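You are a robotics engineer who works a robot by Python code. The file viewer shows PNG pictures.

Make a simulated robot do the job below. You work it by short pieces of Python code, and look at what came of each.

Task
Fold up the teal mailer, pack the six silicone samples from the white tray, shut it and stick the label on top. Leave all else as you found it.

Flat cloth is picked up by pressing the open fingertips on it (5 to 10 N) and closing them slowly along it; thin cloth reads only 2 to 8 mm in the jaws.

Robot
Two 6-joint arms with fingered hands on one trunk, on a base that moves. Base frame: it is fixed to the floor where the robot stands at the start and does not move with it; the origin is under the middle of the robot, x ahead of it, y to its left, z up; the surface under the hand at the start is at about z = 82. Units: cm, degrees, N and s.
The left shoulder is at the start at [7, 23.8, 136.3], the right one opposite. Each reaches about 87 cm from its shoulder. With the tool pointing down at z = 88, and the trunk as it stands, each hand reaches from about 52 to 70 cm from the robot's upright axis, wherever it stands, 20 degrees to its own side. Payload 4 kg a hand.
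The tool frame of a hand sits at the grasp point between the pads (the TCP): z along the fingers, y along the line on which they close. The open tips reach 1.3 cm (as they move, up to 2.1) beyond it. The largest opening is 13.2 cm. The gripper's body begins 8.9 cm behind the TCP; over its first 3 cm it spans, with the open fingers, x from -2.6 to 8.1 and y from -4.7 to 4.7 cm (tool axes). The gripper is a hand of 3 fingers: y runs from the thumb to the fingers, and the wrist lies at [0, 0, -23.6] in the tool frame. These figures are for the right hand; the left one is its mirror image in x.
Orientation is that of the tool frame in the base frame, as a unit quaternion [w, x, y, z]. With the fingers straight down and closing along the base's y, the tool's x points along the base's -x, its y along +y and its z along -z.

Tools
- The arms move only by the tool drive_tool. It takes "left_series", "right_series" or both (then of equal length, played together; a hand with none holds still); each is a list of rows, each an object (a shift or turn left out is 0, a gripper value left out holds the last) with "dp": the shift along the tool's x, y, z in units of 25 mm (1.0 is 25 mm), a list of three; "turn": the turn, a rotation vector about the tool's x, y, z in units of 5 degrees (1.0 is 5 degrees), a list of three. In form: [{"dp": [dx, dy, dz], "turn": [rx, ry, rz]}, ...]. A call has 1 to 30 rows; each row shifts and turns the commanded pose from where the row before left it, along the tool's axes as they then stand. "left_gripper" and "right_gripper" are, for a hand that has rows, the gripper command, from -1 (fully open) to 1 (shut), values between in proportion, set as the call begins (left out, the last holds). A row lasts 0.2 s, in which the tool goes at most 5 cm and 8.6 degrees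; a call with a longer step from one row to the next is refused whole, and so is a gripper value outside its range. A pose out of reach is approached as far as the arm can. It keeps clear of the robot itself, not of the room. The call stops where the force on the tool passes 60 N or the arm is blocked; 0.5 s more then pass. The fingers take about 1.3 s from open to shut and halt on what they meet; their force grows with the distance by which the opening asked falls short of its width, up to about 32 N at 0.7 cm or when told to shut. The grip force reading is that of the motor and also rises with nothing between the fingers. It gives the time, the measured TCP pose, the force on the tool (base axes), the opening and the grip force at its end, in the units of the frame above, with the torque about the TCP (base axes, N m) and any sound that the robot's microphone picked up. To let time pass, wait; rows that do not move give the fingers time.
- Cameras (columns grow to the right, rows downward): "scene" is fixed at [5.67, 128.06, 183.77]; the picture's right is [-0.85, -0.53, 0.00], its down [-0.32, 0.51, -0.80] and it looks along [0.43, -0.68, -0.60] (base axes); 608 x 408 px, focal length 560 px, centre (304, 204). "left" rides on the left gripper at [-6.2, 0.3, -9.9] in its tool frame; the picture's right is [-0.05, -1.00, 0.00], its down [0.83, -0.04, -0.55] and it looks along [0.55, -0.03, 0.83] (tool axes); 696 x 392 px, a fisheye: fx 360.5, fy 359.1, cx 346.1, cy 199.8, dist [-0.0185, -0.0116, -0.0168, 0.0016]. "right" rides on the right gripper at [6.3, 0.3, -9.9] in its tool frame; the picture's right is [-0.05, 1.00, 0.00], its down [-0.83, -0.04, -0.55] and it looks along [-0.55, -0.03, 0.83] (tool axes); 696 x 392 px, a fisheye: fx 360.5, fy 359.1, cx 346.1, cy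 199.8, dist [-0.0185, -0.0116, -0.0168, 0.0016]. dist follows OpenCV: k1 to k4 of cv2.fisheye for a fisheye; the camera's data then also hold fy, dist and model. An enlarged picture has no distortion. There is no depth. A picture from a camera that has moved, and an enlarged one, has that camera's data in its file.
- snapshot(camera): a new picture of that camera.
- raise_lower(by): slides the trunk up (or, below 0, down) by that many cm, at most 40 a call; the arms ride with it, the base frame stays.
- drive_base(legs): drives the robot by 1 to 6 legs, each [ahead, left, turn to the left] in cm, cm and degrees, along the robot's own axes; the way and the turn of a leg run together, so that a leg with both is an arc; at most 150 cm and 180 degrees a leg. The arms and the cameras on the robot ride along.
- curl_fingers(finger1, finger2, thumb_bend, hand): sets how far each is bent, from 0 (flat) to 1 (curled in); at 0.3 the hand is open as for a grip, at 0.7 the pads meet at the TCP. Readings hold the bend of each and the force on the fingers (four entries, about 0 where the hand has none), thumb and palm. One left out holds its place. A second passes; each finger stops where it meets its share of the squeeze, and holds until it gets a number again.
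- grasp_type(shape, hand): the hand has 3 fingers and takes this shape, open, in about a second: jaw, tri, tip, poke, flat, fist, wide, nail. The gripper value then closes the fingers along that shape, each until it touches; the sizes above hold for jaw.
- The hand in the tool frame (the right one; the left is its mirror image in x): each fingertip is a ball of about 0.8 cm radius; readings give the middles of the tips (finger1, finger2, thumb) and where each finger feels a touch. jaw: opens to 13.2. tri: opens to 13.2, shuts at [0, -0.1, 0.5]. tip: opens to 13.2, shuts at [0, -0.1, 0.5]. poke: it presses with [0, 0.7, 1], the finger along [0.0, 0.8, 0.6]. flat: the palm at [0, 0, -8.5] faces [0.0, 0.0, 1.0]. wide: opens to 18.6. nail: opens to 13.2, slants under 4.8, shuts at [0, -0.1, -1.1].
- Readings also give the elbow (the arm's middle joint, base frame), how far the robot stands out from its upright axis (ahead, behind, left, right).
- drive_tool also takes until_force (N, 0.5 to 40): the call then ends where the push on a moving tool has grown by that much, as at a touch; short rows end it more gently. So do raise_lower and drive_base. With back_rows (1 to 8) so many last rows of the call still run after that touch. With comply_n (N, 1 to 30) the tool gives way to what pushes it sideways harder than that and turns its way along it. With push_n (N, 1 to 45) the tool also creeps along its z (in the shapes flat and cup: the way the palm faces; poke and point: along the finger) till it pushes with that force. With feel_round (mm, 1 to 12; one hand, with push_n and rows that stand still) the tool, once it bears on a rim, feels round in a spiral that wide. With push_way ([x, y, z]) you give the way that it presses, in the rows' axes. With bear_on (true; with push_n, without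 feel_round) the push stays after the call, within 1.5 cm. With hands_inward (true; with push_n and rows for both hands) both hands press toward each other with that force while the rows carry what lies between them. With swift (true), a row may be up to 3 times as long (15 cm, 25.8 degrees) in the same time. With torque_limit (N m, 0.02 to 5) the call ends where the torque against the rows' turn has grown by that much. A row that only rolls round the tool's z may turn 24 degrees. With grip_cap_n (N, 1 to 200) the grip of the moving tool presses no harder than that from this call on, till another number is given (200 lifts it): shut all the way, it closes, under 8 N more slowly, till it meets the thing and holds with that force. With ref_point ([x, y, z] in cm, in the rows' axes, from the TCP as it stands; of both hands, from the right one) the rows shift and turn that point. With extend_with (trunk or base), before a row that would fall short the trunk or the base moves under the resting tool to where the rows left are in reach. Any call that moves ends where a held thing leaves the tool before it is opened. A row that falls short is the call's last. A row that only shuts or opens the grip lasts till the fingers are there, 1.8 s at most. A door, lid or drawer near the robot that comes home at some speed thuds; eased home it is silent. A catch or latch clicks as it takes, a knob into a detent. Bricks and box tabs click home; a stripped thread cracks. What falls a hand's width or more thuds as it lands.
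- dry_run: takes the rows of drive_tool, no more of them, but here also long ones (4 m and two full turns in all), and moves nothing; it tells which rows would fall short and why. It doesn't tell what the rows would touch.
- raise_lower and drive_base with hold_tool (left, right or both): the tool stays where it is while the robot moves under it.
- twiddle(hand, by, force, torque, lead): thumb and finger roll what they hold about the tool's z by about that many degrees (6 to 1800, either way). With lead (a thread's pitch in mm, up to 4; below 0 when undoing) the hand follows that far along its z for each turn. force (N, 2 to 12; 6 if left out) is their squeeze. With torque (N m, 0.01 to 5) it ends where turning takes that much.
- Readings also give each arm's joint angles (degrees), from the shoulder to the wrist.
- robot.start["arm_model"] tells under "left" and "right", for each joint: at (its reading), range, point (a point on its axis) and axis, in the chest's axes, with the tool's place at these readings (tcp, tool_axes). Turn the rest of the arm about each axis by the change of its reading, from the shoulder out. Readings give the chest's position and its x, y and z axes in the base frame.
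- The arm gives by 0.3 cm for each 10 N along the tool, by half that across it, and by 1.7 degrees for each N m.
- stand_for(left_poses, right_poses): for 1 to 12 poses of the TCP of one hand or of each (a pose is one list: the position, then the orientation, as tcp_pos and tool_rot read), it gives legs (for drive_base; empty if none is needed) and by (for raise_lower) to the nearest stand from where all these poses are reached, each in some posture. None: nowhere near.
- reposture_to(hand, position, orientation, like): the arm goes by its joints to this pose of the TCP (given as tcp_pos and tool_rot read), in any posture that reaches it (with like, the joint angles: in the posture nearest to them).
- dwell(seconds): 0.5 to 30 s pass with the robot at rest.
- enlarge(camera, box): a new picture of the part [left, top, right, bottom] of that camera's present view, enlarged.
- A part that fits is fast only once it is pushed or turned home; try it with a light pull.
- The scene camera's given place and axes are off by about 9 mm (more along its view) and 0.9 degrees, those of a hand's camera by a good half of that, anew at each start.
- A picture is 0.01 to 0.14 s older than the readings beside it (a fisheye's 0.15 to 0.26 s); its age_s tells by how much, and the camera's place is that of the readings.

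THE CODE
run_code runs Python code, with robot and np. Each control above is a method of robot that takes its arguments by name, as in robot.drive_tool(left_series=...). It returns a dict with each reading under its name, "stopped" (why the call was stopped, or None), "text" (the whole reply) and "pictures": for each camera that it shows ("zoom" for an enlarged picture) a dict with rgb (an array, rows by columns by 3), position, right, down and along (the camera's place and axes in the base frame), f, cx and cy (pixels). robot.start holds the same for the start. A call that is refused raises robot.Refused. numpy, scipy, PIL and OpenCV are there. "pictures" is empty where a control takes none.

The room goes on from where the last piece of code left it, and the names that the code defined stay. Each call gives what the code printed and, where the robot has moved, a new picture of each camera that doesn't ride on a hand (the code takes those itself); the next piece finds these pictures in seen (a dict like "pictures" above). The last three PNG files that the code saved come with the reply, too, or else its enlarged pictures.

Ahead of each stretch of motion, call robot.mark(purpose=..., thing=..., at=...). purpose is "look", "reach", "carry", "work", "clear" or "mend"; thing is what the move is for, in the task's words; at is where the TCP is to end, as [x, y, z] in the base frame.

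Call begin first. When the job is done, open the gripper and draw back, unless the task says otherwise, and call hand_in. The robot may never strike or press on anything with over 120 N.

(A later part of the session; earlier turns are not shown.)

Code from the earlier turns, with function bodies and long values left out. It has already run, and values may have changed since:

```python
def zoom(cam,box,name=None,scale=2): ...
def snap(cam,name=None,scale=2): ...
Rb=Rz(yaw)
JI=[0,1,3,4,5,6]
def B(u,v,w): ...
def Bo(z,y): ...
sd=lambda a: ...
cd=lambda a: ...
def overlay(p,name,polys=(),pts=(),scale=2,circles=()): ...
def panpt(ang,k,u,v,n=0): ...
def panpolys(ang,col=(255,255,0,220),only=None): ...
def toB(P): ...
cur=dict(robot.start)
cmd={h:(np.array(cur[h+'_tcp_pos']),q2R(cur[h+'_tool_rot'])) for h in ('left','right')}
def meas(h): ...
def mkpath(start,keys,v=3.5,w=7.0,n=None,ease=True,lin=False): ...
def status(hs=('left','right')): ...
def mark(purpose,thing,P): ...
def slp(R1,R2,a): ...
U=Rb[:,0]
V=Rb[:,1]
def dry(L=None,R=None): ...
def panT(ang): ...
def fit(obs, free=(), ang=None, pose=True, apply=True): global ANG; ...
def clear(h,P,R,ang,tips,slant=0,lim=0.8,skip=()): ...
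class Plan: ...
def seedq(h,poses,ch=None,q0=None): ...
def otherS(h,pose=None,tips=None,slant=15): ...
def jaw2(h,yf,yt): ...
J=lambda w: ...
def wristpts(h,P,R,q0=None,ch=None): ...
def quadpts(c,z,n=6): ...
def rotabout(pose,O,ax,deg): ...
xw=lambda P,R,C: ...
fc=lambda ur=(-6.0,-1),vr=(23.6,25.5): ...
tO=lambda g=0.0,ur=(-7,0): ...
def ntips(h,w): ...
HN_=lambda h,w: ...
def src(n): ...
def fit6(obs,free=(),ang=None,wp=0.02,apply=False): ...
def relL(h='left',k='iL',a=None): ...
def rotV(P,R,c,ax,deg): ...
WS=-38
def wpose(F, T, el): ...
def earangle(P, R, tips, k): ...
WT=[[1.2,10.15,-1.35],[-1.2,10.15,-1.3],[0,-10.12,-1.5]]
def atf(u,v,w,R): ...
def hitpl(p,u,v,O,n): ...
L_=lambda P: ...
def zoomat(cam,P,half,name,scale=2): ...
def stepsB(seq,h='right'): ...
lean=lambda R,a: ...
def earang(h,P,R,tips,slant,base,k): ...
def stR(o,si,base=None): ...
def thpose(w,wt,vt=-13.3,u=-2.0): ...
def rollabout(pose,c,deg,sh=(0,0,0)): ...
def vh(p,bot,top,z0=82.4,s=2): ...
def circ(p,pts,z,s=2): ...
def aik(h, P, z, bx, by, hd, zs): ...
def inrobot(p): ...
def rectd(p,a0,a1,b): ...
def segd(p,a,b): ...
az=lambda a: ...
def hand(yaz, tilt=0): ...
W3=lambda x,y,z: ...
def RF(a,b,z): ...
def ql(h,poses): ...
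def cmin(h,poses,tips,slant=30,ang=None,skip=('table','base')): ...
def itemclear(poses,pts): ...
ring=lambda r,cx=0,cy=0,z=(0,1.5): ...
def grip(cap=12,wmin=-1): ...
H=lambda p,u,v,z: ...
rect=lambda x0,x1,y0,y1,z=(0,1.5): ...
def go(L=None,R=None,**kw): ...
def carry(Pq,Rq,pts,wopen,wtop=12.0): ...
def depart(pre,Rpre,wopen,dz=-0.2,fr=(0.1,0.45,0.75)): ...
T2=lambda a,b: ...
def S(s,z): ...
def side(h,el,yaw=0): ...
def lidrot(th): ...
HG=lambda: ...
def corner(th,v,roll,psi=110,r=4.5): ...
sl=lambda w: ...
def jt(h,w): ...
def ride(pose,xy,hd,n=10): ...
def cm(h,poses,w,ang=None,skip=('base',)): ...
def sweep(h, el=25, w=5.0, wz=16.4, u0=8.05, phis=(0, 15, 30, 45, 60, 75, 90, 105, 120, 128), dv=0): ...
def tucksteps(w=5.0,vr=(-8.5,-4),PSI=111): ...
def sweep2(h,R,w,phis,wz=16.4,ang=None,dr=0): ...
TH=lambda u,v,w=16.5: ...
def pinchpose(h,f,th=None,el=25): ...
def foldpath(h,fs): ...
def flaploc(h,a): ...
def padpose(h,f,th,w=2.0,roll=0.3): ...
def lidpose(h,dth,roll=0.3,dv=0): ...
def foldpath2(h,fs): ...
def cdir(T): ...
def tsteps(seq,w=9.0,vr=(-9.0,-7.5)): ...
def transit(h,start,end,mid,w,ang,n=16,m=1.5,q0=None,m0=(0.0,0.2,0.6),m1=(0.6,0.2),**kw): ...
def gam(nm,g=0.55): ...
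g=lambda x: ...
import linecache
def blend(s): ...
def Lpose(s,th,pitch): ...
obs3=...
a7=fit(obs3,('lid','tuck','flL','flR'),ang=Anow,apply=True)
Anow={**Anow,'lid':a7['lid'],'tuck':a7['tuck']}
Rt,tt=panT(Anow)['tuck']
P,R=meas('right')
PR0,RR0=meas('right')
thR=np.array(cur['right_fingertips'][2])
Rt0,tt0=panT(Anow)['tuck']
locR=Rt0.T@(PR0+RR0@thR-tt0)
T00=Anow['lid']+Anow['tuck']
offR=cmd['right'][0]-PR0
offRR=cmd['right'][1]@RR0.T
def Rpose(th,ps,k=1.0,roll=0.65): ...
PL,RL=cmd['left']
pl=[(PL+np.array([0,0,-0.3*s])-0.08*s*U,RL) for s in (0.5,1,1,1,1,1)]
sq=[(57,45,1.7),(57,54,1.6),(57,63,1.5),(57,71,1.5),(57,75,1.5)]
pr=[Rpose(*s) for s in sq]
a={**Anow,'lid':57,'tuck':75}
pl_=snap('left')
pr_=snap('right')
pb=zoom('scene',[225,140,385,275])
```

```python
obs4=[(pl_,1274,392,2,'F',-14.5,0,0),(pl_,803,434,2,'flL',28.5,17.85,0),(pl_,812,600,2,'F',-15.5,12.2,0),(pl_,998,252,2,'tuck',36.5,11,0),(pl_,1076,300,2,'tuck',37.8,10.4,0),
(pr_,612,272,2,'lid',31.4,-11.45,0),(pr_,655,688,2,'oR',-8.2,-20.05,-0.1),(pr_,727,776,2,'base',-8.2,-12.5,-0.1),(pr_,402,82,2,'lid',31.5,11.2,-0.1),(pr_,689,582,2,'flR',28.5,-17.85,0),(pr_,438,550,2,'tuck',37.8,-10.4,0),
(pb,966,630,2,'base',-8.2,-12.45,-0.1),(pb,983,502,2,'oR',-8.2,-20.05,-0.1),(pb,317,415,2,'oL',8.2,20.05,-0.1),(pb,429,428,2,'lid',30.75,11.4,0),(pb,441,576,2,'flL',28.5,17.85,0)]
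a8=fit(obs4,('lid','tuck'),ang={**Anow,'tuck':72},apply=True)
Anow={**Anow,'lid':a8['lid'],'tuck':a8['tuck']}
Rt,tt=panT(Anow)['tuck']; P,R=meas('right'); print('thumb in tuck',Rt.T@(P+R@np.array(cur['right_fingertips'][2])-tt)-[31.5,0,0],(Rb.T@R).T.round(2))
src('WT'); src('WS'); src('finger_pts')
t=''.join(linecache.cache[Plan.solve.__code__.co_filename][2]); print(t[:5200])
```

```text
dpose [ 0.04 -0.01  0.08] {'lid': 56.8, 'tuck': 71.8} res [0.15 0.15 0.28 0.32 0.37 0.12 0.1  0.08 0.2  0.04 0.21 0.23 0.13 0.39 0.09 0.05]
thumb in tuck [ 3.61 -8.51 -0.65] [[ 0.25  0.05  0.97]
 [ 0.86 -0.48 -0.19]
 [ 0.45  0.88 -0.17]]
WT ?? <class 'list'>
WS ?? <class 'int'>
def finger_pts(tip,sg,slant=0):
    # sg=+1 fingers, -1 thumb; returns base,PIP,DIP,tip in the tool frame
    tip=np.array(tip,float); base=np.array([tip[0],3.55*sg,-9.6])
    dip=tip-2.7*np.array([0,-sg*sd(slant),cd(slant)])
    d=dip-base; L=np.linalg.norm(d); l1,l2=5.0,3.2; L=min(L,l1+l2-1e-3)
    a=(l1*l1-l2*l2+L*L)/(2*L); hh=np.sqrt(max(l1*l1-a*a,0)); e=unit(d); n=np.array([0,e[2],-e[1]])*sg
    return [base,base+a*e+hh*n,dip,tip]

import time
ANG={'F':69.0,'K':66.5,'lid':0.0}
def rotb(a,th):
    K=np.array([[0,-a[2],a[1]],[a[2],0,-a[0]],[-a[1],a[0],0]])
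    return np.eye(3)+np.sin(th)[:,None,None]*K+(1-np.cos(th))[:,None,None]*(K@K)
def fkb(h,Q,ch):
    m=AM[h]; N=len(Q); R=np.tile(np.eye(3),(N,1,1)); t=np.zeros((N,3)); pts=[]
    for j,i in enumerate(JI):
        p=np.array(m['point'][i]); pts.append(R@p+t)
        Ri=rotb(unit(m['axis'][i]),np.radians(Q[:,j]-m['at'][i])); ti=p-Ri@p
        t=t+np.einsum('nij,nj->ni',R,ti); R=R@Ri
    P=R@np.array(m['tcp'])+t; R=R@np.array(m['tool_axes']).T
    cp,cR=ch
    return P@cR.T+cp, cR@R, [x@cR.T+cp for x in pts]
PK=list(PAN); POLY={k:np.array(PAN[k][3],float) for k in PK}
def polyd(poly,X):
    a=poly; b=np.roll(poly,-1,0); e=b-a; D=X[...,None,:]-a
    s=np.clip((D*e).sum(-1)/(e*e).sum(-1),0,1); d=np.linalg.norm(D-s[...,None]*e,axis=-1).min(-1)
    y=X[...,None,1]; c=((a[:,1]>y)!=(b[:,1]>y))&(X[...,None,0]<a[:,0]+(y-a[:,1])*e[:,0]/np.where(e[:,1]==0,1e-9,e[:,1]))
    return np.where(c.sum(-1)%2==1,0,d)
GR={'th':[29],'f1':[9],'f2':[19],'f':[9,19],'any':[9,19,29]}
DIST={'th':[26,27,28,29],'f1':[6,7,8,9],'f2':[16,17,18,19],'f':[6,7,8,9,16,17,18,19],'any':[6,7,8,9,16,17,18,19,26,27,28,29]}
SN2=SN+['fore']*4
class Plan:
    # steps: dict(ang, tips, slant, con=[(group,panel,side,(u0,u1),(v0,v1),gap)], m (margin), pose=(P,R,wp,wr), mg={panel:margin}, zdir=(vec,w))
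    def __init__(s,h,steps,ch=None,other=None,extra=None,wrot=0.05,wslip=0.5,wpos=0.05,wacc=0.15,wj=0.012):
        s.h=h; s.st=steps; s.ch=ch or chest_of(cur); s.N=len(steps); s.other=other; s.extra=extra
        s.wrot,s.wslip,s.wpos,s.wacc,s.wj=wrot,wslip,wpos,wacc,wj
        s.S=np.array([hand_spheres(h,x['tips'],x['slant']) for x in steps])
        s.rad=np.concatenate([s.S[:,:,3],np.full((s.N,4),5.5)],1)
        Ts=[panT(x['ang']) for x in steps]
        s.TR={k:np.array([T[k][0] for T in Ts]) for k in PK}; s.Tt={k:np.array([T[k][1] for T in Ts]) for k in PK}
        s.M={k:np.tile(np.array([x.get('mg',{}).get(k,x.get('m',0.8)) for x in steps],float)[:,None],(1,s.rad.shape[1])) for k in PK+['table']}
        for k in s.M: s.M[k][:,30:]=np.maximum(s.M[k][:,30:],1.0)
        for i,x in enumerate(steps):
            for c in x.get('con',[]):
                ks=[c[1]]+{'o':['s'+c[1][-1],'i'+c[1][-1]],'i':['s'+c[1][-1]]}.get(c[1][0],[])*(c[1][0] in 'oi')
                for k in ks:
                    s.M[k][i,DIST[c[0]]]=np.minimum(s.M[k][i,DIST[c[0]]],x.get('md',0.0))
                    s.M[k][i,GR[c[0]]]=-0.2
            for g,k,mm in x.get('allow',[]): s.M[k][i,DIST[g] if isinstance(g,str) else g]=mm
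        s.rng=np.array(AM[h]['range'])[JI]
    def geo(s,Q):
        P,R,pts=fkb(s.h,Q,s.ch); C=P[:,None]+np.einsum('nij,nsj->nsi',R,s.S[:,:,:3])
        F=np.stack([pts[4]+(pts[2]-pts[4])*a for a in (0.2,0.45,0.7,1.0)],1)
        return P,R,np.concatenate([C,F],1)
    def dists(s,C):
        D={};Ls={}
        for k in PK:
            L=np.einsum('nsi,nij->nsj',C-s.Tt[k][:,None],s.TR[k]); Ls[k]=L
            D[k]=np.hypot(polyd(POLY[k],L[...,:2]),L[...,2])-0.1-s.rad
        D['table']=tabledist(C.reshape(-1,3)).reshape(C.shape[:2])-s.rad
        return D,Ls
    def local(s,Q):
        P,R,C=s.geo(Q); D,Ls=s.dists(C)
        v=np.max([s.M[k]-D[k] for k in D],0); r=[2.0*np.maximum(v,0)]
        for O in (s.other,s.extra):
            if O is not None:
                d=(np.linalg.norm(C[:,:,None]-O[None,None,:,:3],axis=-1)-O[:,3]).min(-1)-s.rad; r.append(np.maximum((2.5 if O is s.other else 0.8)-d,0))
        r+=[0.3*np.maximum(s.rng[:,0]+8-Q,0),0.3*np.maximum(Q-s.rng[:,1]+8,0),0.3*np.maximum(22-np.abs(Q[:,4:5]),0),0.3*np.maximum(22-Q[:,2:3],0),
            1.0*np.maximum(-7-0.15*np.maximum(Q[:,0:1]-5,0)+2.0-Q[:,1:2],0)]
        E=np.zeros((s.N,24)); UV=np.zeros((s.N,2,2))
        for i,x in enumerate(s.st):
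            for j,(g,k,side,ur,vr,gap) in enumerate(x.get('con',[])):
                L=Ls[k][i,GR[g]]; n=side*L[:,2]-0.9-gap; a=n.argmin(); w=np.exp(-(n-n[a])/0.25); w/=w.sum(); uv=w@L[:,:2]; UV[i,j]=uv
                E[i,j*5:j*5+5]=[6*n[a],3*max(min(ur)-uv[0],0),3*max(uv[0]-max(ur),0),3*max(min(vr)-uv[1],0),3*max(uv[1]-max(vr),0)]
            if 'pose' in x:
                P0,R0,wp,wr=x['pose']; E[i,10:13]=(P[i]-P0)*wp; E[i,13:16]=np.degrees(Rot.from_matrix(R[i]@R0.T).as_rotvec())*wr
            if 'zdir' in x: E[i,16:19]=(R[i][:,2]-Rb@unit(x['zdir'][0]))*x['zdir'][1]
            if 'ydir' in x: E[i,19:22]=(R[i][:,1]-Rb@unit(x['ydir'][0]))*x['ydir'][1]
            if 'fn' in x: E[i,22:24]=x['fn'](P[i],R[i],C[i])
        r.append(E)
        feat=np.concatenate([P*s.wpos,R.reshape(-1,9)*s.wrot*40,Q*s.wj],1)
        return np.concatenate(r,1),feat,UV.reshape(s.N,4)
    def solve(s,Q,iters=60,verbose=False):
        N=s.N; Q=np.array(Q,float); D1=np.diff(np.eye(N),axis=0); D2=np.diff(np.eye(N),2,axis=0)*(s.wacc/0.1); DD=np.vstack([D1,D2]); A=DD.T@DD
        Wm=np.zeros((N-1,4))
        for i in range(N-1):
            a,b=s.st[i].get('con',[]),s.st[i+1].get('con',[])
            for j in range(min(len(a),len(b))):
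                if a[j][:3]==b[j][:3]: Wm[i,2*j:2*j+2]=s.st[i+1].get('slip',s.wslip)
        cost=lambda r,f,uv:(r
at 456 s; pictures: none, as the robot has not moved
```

```python
print(WT,WS)
A60={**Anow,'tuck':58,'lid':57.5}
WTl=[[-t[0],t[1],t[2]] for t in WT] if WT[0][0]>0 else WT
Rw=Bo((0,-cd(20),-sd(20)),(1,0,0))
for v in (9.0,9.6,10.2):
    print(v,clear('left',B(0,v,4.2),Rw,A60,WTl,WS,1.6))
PL,RL=meas('left')
# way out of the flap
wo=2.6
for d in (0,1.5,3,4.5,6):
    P=PL-d*RL[:,2]+np.array([0,0,0.6+0.12*d]); print(d,toB(P).round(1),clear('left',P,RL,A60,jt('left',wo),sl(wo),1.5))
pre_w=(B(0,9.6,4.2)-6.0*Rw[:,2],Rw)
print(ql('left',mkpath((PL,RL),[pre_w,(B(0,9.6,4.2),Rw)],n=12)).round(0)[[5,8,11]])
Rk=Bo((-0.2,-0.85,-0.45),(0.6,0,-0.8)); Pk=B(9.0,-5,6)-Rk@np.array(jt('left',9)[0])
print(toB(Pk),clear('left',Pk,Rk,A60,jt('left',9),sl(9),3)); print(ql('left',mkpath((PL,RL),[(Pk,Rk)],n=14)).round(0)[[6,13]])
```

```text
[[1.2, 10.15, -1.35], [-1.2, 10.15, -1.3], [0, -10.12, -1.5]] -38
9.0 {'F': ('thDIP', -0.77), 'K': ('f1DIP', -0.75), 'lid': ('f1DIP', 0.32), 'flL': ('f1DIP', 0.3), 'eFL': ('thDIP', -0.7), 'eKL': ('f1m', -0.69), 'oL': ('f1m', -0.98), 'sL': ('f1m', -0.07), 'iL': ('f1DIP', -0.45)}
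9.6 {'F': ('thDIP', -0.31), 'K': ('f1DIP', -0.7), 'lid': ('f1DIP', 0.6), 'flL': ('f1DIP', 0.55), 'eFL': ('thDIP', -0.35), 'eKL': ('f1DIP', -0.64), 'oL': ('f1DIP', -0.83), 'sL': ('f1m', 0.21), 'iL': ('f1DIP', -0.23)}
10.2 {'F': ('thd', 0.07), 'K': ('f1DIP', -0.25), 'lid': ('f1DIP', 1.02), 'flL': ('f1DIP', 0.94), 'eFL': ('thd', 0.09), 'eKL': ('f1DIP', -0.28), 'oL': ('f1DIP', -0.61), 'sL': ('f1DIP', 0.46), 'iL': ('f1DIP', 0.24)}
0 [-4.3 12.  10. ] {'F': ('thm', 0.15), 'flL': ('thtip', 0.78), 'oL': ('f2tip', 1.21), 'sL': ('f2tip', 1.2)}
1.5 [-5.7 12.5 10.1] {'F': ('thDIP', 0.53), 'flL': ('thtip', 0.3), 'sL': ('thd', 1.34), 'iL': ('thd', 1.3)}
3 [-7.1 13.  10.3] {'F': ('thd', 1.04), 'flL': ('thtip', 0.51), 'sL': ('thd', 1.15), 'iL': ('thd', 1.16)}
4.5 [-8.5 13.5 10.4] {'sL': ('thtip', 1.34), 'iL': ('thtip', 1.39)}
6 [-10.   14.   10.5] {}
left q range [-31.   0.  50.  75. -95. -71.] [ 12.  17.  84. 138. -46. -27.] max jump [ 7.  4.  8.  8.  8. 11.] err 0.01 q1 margin 7.4
[[-11.  16.  76. 102. -67. -30.   0.  23.]
 [  8.  15.  57.  85. -91. -28.   0.  22.]
 [ 12.   8.  50.  75. -91. -30.   0.  16.]]
[ 4.69 -5.18  9.35] {'K': ('f2d', -0.99), 'lid': ('f2p', -0.55), 'flL': ('box', 2.54)}
left q range [-33. -11.  52.  50. -94. -71.] [ 21.  -2.  98. 136. -40.  33.] max jump [ 7.  1. 10. 16.  8. 18.] err 0.01 q1 margin -1.8
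[[-19.  -4.  97.  64. -60.  13.   0.   3.]
 [ 21. -11.  52.  50. -94.  33.   0.  -1.]]
at 456 s; pictures: none, as the robot has not moved
```

```python
wo=2.4; wB=10.0
out1=[(PL+np.array([0,0,0.15]),RL),(PL+np.array([0,0,0.45]),RL)]
for d,dw,dv in ((0.6,0.7,-0.15),(2.0,0.85,-0.45),(3.6,1.0,-0.45),(5.0,1.2,0.1)):
    out1.append((PL-d*RL[:,2]+np.array([0,0,dw])+dv*V,RL))
cm('left',out1[2:],wo,ang=A60)
qo=ql('left',out1)[-1]
n=18; ws=np.clip(wo+np.arange(n)*1.6,wo,wB)
st=[dict(ang=A60,tips=jt('left',w),slant=sl(w),m=1.5) for w in ws]
st[0]['pose']=(*out1[-1],5,1); st[0]['m']=0; st[1]['m']=0.9
cK=-U
fnK=lambda P,R,C:[6*max(0.4+cK@R[:,1],0),6*max(cK@R[:,2]-0.45,0)]
st[-1].update(con=[('f','K',-1,(13.0,14.2),(-1.0,0.5),0.0)],m=1.2,fn=fnK,allow=[('f','K',-0.2),('f','base',0.5)])
st[-2].update(con=[('f','K',-1,(13.0,15),(-1.0,2.5),0.7)],m=1.2,fn=fnK)
st[-3]['m']=1.3
Rk=Bo((-0.25,-0.8,-0.5),(0.55,0,-0.83)); Pk=B(9.0,0,6)-Rk@np.array(jt('left',wB)[0])
seed=[out1[-1]]+mkpath(out1[-1],[(B(-6,19,14),slp(RL,Rk,0.25)),(B(4,16,15),slp(RL,Rk,0.7)),(Pk+2*U+3*V+[0,0,1.5],Rk),(Pk,Rk)],n=n-1,ease=False)
q0=np.array(cur['left_joint angles']); q0[JI]=qo[:6]
pB=Plan('left',st,other=otherS('right')).solve(seedq('left',seed,None,q0),100); pB.show()
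```

```text
left clear {'F': (0, 'thm', 0.41), 'flL': (1, 'thtip', 0.52), 'eFL': (0, 'f2tip', 1.95), 'oL': (0, 'f2tip', 1.22), 'sL': (0, 'f2tip', 1.21), 'iL': (2, 'thtip', 1.33)}
left q range [-39.  -2.  83. 141. -50. -79.] [-32.   1.  87. 146. -47. -76.] max jump [2. 2. 1. 2. 1. 1.] err 0.01 q1 margin 5.0
0  P [-9.  13.8 10.4] z [ 0.94 -0.33  0.02] y [0.31 0.92 0.24] q [-39.   2.  87. 146. -50. -79.] uv [] v0.0 {}
1  P [-8.3 15.3 11.4] z [ 0.92 -0.39 -0.05] y [0.39 0.9  0.2 ] q [-41.   7.  94. 141. -43. -66.] uv [] v0.0 {}
2  P [-7.6 16.6 12.4] z [ 0.88 -0.45 -0.12] y [0.47 0.87 0.15] q [-41.  12.  99. 134. -38. -53.] uv [] v0.0 {}
3  P [-6.8 17.6 13.3] z [ 0.84 -0.51 -0.19] y [0.53 0.84 0.1 ] q [-41.  18. 104. 126. -36. -38.] uv [] v0.0 {}
4  P [-5.9 18.4 14. ] z [ 0.78 -0.57 -0.25] y [0.59 0.8  0.05] q [-39.  23. 106. 118. -35. -23.] uv [] v0.0 {}
5  P [-4.7 18.7 14.5] z [ 0.72 -0.62 -0.31] y [ 0.65  0.76 -0.02] q [-36.  27. 107. 110. -37.  -9.] uv [] v0.0 {}
6  P [-3.4 18.7 14.8] z [ 0.65 -0.67 -0.36] y [ 0.69  0.72 -0.08] q [-31.  29. 107. 102. -42.   4.] uv [] v0.0 {}
7  P [-1.9 18.4 15.1] z [ 0.58 -0.71 -0.4 ] y [ 0.73  0.67 -0.15] q [-26.  29. 106.  95. -49.  15.] uv [] v0.0 {}
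8  P [-0.4 17.8 15.2] z [ 0.49 -0.75 -0.44] y [ 0.75  0.62 -0.22] q [-20.  27. 104.  89. -58.  23.] uv [] v0.0 {}
9  P [ 1.1 16.8 15.3] z [ 0.41 -0.78 -0.47] y [ 0.77  0.57 -0.29] q [-13.  24. 101.  84. -67.  28.] uv [] v0.0 {}
10  P [ 2.6 15.4 15.3] z [ 0.31 -0.81 -0.49] y [ 0.78  0.52 -0.35] q [ -6.  20.  96.  79. -76.  32.] uv [] v0.0 {}
11  P [ 4.  13.4 15.1] z [ 0.22 -0.83 -0.51] y [ 0.78  0.46 -0.42] q [  0.  15.  91.  74. -84.  35.] uv [] v0.0 {}
12  P [ 5.2 11.  14.6] z [ 0.13 -0.85 -0.52] y [ 0.78  0.41 -0.48] q [  6.  10.  85.  69. -90.  36.] uv [] v0.0 {}
13  P [ 6.2  8.  13.8] z [ 0.04 -0.85 -0.52] y [ 0.77  0.36 -0.53] q [ 11.   4.  78.  63. -94.  36.] uv [] v0.0 {}
14  P [ 6.8  4.7 12.7] z [-0.05 -0.85 -0.52] y [ 0.75  0.31 -0.58] q [ 15.  -1.  71.  57. -96.  35.] uv [] v0.0 {}
15  P [ 6.9  1.4 11.6] z [-0.13 -0.84 -0.52] y [ 0.74  0.27 -0.62] q [ 19.  -5.  63.  52. -97.  33.] uv [] v0.0 {}
16  P [ 6.4 -0.9 10.7] z [-0.2  -0.83 -0.52] y [ 0.72  0.23 -0.65] q [ 23.  -8.  56.  49. -98.  32.] uv [13.9  0.6] v0.0 {}
17  P [ 5.8 -0.9 10.7] z [-0.28 -0.81 -0.52] y [ 0.71  0.2  -0.68] q [  25.   -8.   52.   47. -101.   31.] uv [13.8  0.5] v0.0 {'K': ('f2tip', 0.0)}
cost 2.24 viol 0.01 path 35 cm 97 deg
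at 456 s; pictures: none, as the robot has not moved
```

```python
PR0,RR0=meas('right'); thR=np.array(cur['right_fingertips'][2]); Rt0,tt0=panT(Anow)['tuck']; locR=Rt0.T@(PR0+RR0@thR-tt0); T00=Anow['lid']+Anow['tuck']
offR=cmd['right'][0]-PR0; offRR=cmd['right'][1]@RR0.T
pr=[Rpose(57,66,0.8,0.0),Rpose(57.2,60,0.6,0.0)]
print([toB(p[0]).round(2) for p in [cmd['right']]+pr])
assert dry(L=out1,R=pr)
mark('clear','lid flap',out1[-1][0])
r=go(L=out1,R=pr,lg=1-wo/6.6)
a={**Anow,'lid':57.2,'tuck':60}
pl_=snap('left'); pl_=snap('left'); overlay(pl_,'l.png',panpolys(a,only=['lid','flL','F','oL','tuck']))
pr_=snap('right'); overlay(pr_,'r.png',panpolys(a,only=['lid','F','oR','flR','tuck']))
```

```text
[array([ -4.4 , -11.53,  13.3 ]), array([ -4.64, -11.51,  13.56]), array([ -4.86, -11.48,  13.87])]
t 458.4 stopped: None
left B [-9.2  13.93 10.4 ] err [-0.18  0.16 -0.05] 0.0 F [-0.46 -0.21 -0.2 ] w 2.41 ff [0.1, 0.1, 0.0, 0.0, 0.0, 0.1] q [-39.9   1.5  87.4 146.5 -49.8 -78.8]
right B [ -4.85 -11.54  13.83] err [ 0.   -0.06 -0.04] 0.68 F [-2.16 -0.94  2.6 ] w 9.01 ff [0.1, 0.0, 0.1, 0.0, 3.2, 0.1] q [-35.4  14.  102.9 107.8 -51.8 -10.3]
   | right_touch: [-, -, [-0.55, -4.96, 0.69]] | left joints allow a turn about the tool's z of: [90.0, -250.0] | right joints allow a turn about the tool's z of: [180.0, -160.0]
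at 458 s; pictures: scene, l.png, r.png
```

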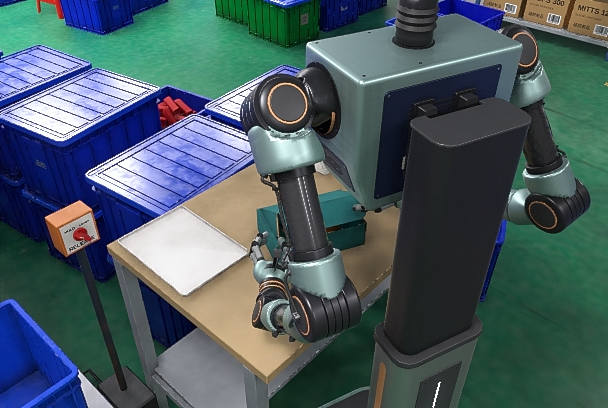

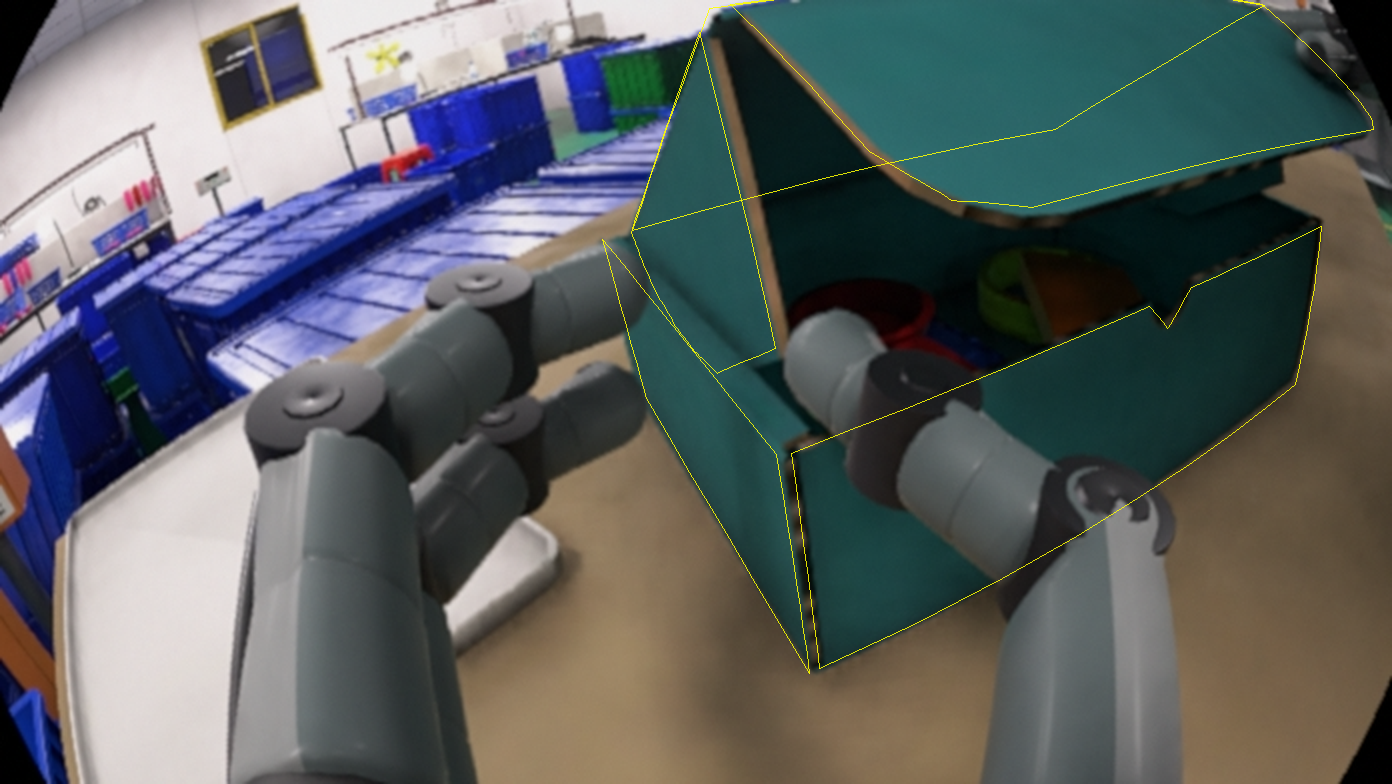

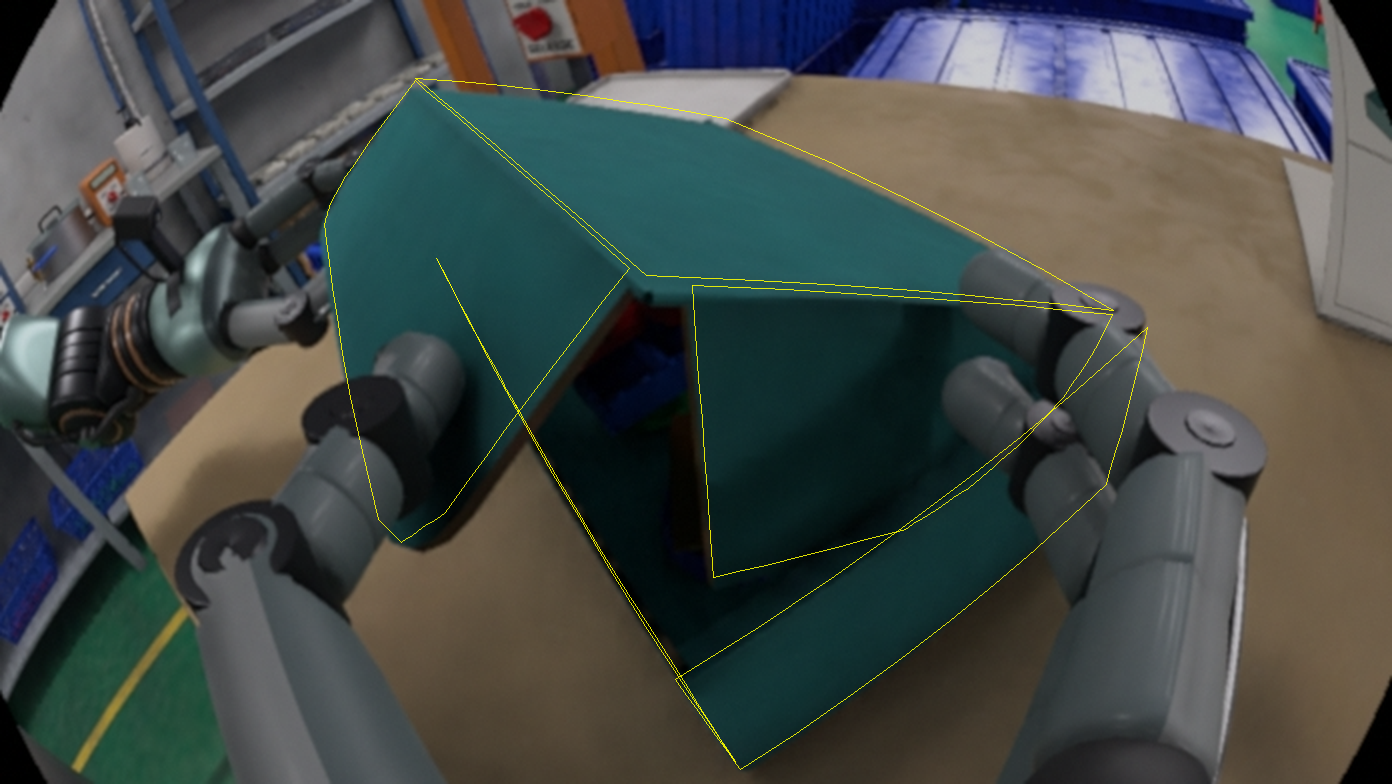

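```python
keys=pB.poses[1:]
pl=mkpath(cmd['left'],keys,v=3.0,w=7.0,lin=False)
print(len(pl)); ql('left',pl); cm('left',pl[:-2],[min(wo+2.2*(i+1),wB) for i in range(len(pl)-2)],ang={**Anow,'lid':57.6,'tuck':60})
assert dry(L=pl)
mark('reach','mailer back wall',pl[-1][0])
r=go(L=pl,lg=1-wB/6.6,grip_cap_n=200); status(['right'])
a={**Anow,'lid':57.6,'tuck':60}
pl_=snap('left'); pl_=snap('left'); overlay(pl_,'l.png',panpolys(a,only=['lid','K','oL','oR']))
pr_=snap('right'); overlay(pr_,'r.png',panpolys(a,only=['lid','F','oR','flR','tuck']))
pb=zoom('scene',[225,140,385,275]); overlay(pb,'s.png',panpolys(a,only=['lid','F','oR','oL','flL','tuck']))
```

```text
17
left q range [ -41.   -8.   52.   47. -101.  -73.] [ 25.  29. 107. 144. -35.  36.] max jump [ 8.  7.  8. 10. 11. 17.] err 0.01 q1 margin 1.9
left clear {'sL': (0, 'thtip', 1.88), 'iL': (0, 'thtip', 1.94), 'tuck': (2, 'thd', 1.14), 'lid': (13, 'f2tip', 1.5), 'flL': (7, 'thtip', 1.5), 'K': (14, 'f2tip', 1.09)}
t 463.0 stopped: None
left B [ 5.75 -1.   10.65] err [-0.06 -0.1  -0.08] 0.45 F [ 1.45 -0.31  1.4 ] w 10.1 ff [0.0, 0.9, 0.0, 0.1, 0.1, 0.0] q [  24.    -8.2   54.4   46.8 -101.2   31.4]
   | left_touch: [-, [1.58, 5.42, 0.82], -] | right_touch: [-, -, [-0.65, -5.0, 0.64]] | left joints allow a turn about the tool's z of: [200.0, -140.0]
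t 463.0 stopped: None
right B [ -4.79 -11.4   13.74] err [ 0.06  0.08 -0.13] 0.58 F [-2.24 -0.99  2.3 ] w 9.04 ff [0.1, 0.1, 0.0, 0.1, 3.2, 0.0] q [-35.3  13.9 102.9 107.7 -51.9 -10.5]
   | left_touch: [-, [1.58, 5.42, 0.82], -] | right_touch: [-, -, [-0.65, -5.0, 0.64]] | left joints allow a turn about the tool's z of: [200.0, -140.0]
at 463 s; pictures: scene, l.png, r.png, s.png
```

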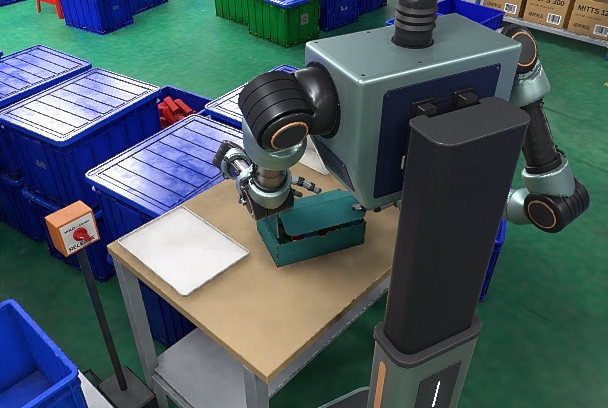

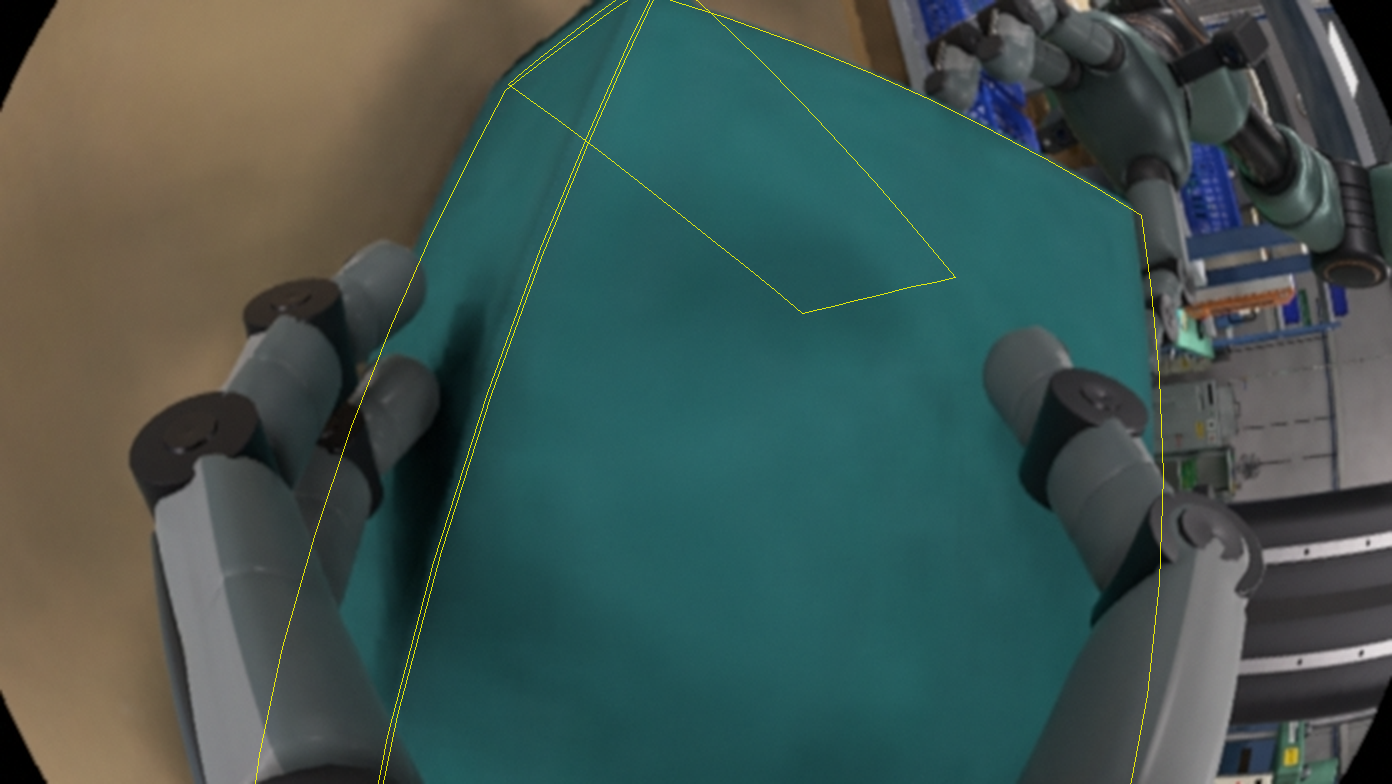

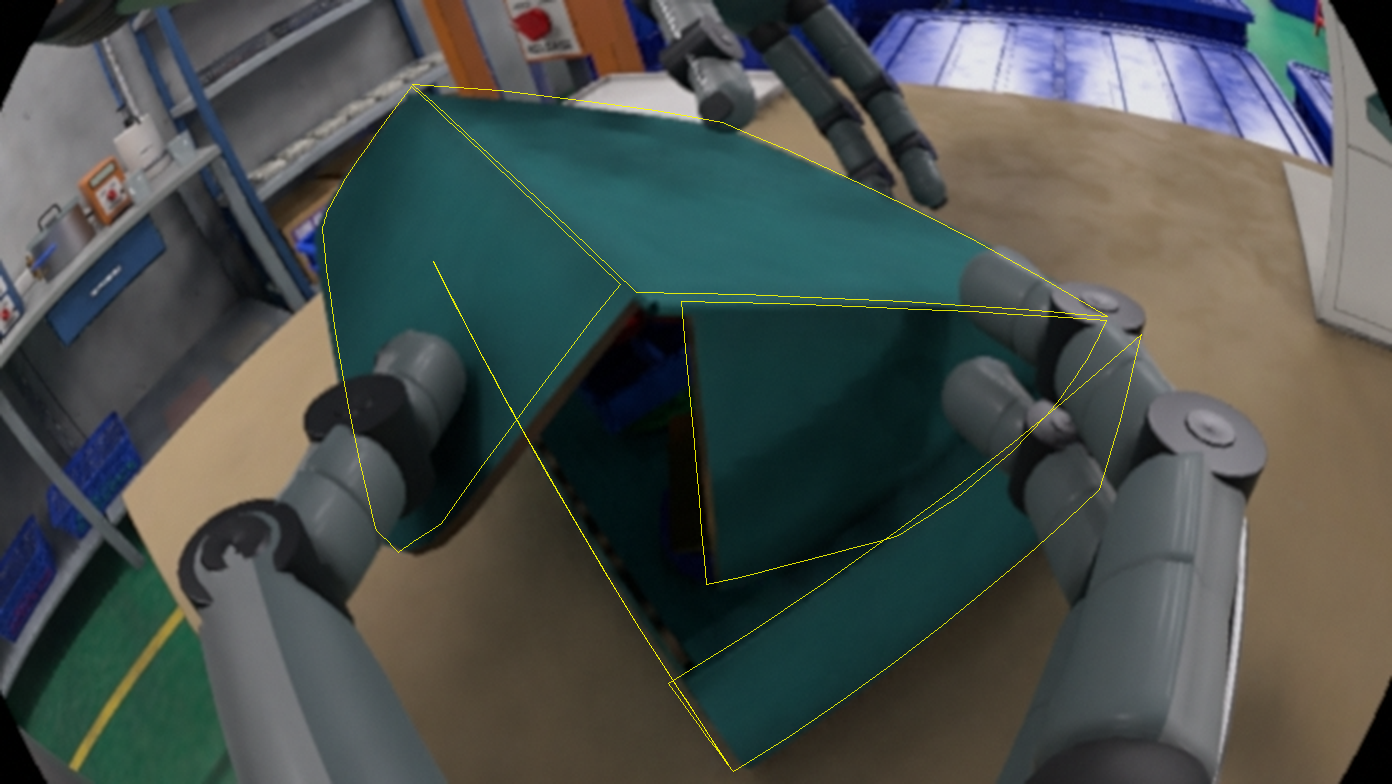

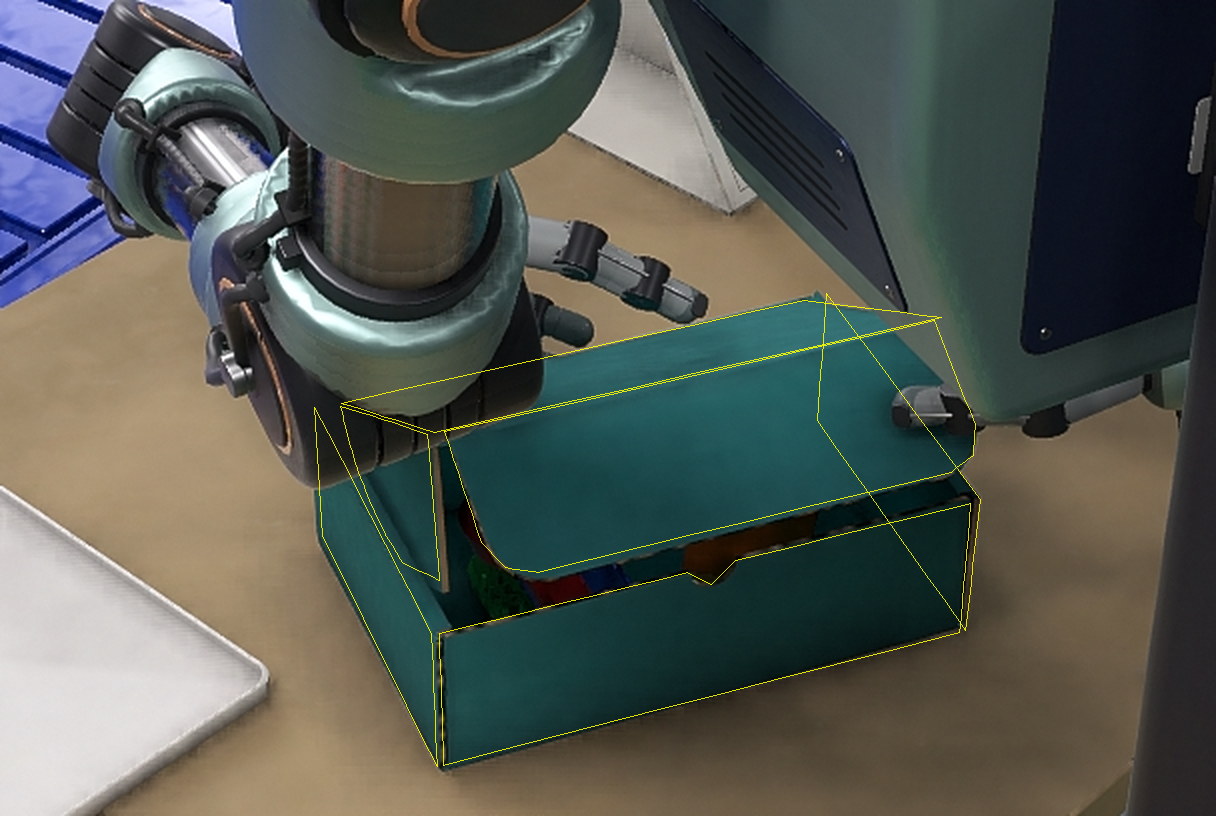

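```python
obs5=[(pl_,506,80,2,'base',8.2,-12.45,-0.1),(pl_,1139,213,2,'lid',31.5,-11.4,-0.1),
(pr_,640,302,2,'lid',31.4,-11.45,0),(pr_,676,683,2,'oR',-8.2,-20.05,-0.1),(pr_,739,769,2,'base',-8.2,-12.5,-0.1),(pr_,414,88,2,'lid',31.5,11.2,-0.1),(pr_,718,588,2,'flR',28.5,-17.85,0),(pr_,415,556,2,'tuck',37.8,-10.4,0),
(pb,965,630,2,'base',-8.2,-12.45,-0.1),(pb,981,499,2,'oR',-8.2,-20.05,-0.1),(pb,441,770,2,'base',-8.2,12.45,-0.1),(pb,711,585,2,'F',-14.5,0,0),(pb,445,590,2,'flL',28.5,17.85,0),(pb,540,579,2,'tuck',38.3,9.2,0),(pb,442,637,2,'F',-15.5,12.25,0)]
a8=fit(obs5,('lid','tuck'),ang={**Anow,'lid':58,'tuck':60},apply=True)
Anow={**Anow,'lid':a8['lid'],'tuck':a8['tuck']}
PR0,RR0=meas('right'); thR=np.array(cur['right_fingertips'][2]); Rt0,tt0=panT(Anow)['tuck']; locR=Rt0.T@(PR0+RR0@thR-tt0); T00=Anow['lid']+Anow['tuck']
print(locR-[31.5,0,0]); offR=np.zeros(3); offRR=cmd['right'][1]@RR0.T
sqD=[(59,64),(59.5,72),(60,81),(60,90),(60.5,98),(61,104),(61.5,107),(64,108),(67,107),(70,105),(73,102.5)]
for roll in (0.3,0.5):
    ps=[Rpose(a,b,0,roll) for a,b in sqD]; print('roll',roll); ql('right',ps)
    cm('right',ps,9.0,ang=[{**Anow,'lid':a,'tuck':b} for a,b in sqD])
for (a,b),p in zip(sqD,ps): print(a,b,'tip',toB(panpt({**Anow,'lid':a,'tuck':b},'tuck',38.3,0)).round(2)[[0,2]],'thumb',toB(p[0]+p[1]@thR).round(2),(cdir(a+b)@p[1]).round(2))
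print(toB(panpt(Anow,'F',-15.5,5,0.125)))
```

```text
dpose [ 0.04 -0.01  0.43] {'lid': 58.4, 'tuck': 60.8} res [0.32 0.06 0.15 0.07 0.09 0.08 0.08 0.15 0.12 0.12 0.02 0.08 0.26 0.01 0.13]
[ 3.75 -8.36 -0.86]
roll 0.3
right q range [-35.  10.  82. 108. -61. -43.] [-27.  13. 102. 119. -52. -12.] max jump [1. 1. 2. 2. 1. 5.] err 0.01 q1 margin 16.8
right clear {'lid': (7, 'f2tip', 1.25), 'tuck': (0, 'thtip', -0.18), 'flR': (10, 'f2tip', 1.12), 'F': (10, 'thtip', 0.4), 'oR': (10, 'f2tip', 0.28), 'sR': (10, 'f2tip', 0.29), 'iR': (10, 'f2tip', 0.89), 'eKR': (10, 'f2tip', 1.52)}
roll 0.5
right q range [-35.   9.  78. 108. -67. -57.] [-25.  13. 101. 124. -52. -14.] max jump [1. 1. 3. 3. 2. 7.] err 0.0 q1 margin 16.3
right clear {'lid': (2, 'f2tip', 1.27), 'tuck': (0, 'thtip', -0.18), 'flR': (0, 'f2tip', 1.14), 'F': (10, 'thtip', 0.26), 'oR': (10, 'f2tip', 1.69), 'sR': (10, 'f2tip', 1.63), 'iR': (10, 'thDIP', 1.88)}
59 64 tip [-11.45  11.95] thumb [-9.39 -8.37 14.35] [-0.7   0.6   0.39]
59.5 72 tip [-10.91  11.03] thumb [-9.19 -8.37 13.75] [-0.65  0.64  0.41]
60 81 tip [-10.16  10.14] thumb [-8.88 -8.38 13.15] [-0.59  0.69  0.43]
60 90 tip [-9.28  9.53] thumb [-8.46 -8.38 12.77] [-0.52  0.73  0.44]
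60.5 98 tip [-8.44  8.98] thumb [-8.09 -8.38 12.35] [-0.46  0.76  0.46]
61 104 tip [-7.77  8.62] thumb [-7.8  -8.38 12.06] [-0.41  0.79  0.46]
61.5 107 tip [-7.43  8.4 ] thumb [-7.66 -8.39 11.86] [-0.38  0.8   0.47]
64 108 tip [-7.32  7.71] thumb [-7.77 -8.39 11.17] [-0.35  0.81  0.47]
67 107 tip [-7.42  6.92] thumb [-7.99 -8.39 10.38] [-0.33  0.82  0.47]
70 105 tip [-7.59  6.13] thumb [-8.22 -8.39  9.59] [-0.32  0.82  0.47]
73 102.5 tip [-7.78  5.34] thumb [-8.44 -8.39  8.79] [-0.32  0.82  0.47]
[-7.95  5.    7.6 ]
at 463 s; pictures: none, as the robot has not moved
```

```python
sq1=[(58.8,63),(59.3,70),(59.8,79),(60,88),(60.3,97),(60.7,104),(61,108)]
pr=[]
for i,(a,b) in enumerate(sq1):
    P,R=Rpose(a,b,0,0.45); pr.append((P+(0.22*U-np.array([0,0,0.05]))*min(1,(i+1)/4),R))
assert dry(R=pr)
mark('work','lid tuck',pr[-1][0])
r=go(R=pr); status(['left'])
a={**Anow,'lid':61,'tuck':108}
pl_=snap('left'); overlay(pl_,'l.png',panpolys(a,only=['lid','K','oL','oR']))
pr_=snap('right'); pr_=snap('right'); overlay(pr_,'r.png',panpolys(a,only=['lid','F','oR','flR','tuck']))
pb=zoom('scene',[225,140,385,275]); overlay(pb,'s.png',panpolys(a,only=['lid','F','oR','oL','flL','tuck']))
```

```text
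t 464.9 stopped: None
right B [ -2.88 -11.44  12.75] err [-0.07 -0.09 -0.  ] 0.42 F [-5.61 -1.76  2.6 ] w 9.08 ff [0.0, 0.0, 0.0, 0.0, 6.3, 0.0] q [-27.9  11.   88.  121.  -60.8 -44.2]
   | left_touch: [-, [1.49, 5.63, 0.56], -] | right_touch: [-, -, [-0.39, -5.03, 0.83]] | right joints allow a turn about the tool's z of: [210.0, -120.0]
t 464.9 stopped: None
left B [ 5.91 -0.83 10.76] err [0.14 0.11 0.03] 0.64 F [5.57 2.34 0.3 ] w 10.11 ff [0.0, 5.7, 0.0, 0.0, 0.1, 0.0] q [  23.9   -8.3   55.1   46.3 -101.2   31.7]
   | left_touch: [-, [1.49, 5.63, 0.56], -] | right_touch: [-, -, [-0.39, -5.03, 0.83]] | right joints allow a turn about the tool's z of: [210.0, -120.0]
at 465 s; pictures: scene, l.png, r.png, s.png
```

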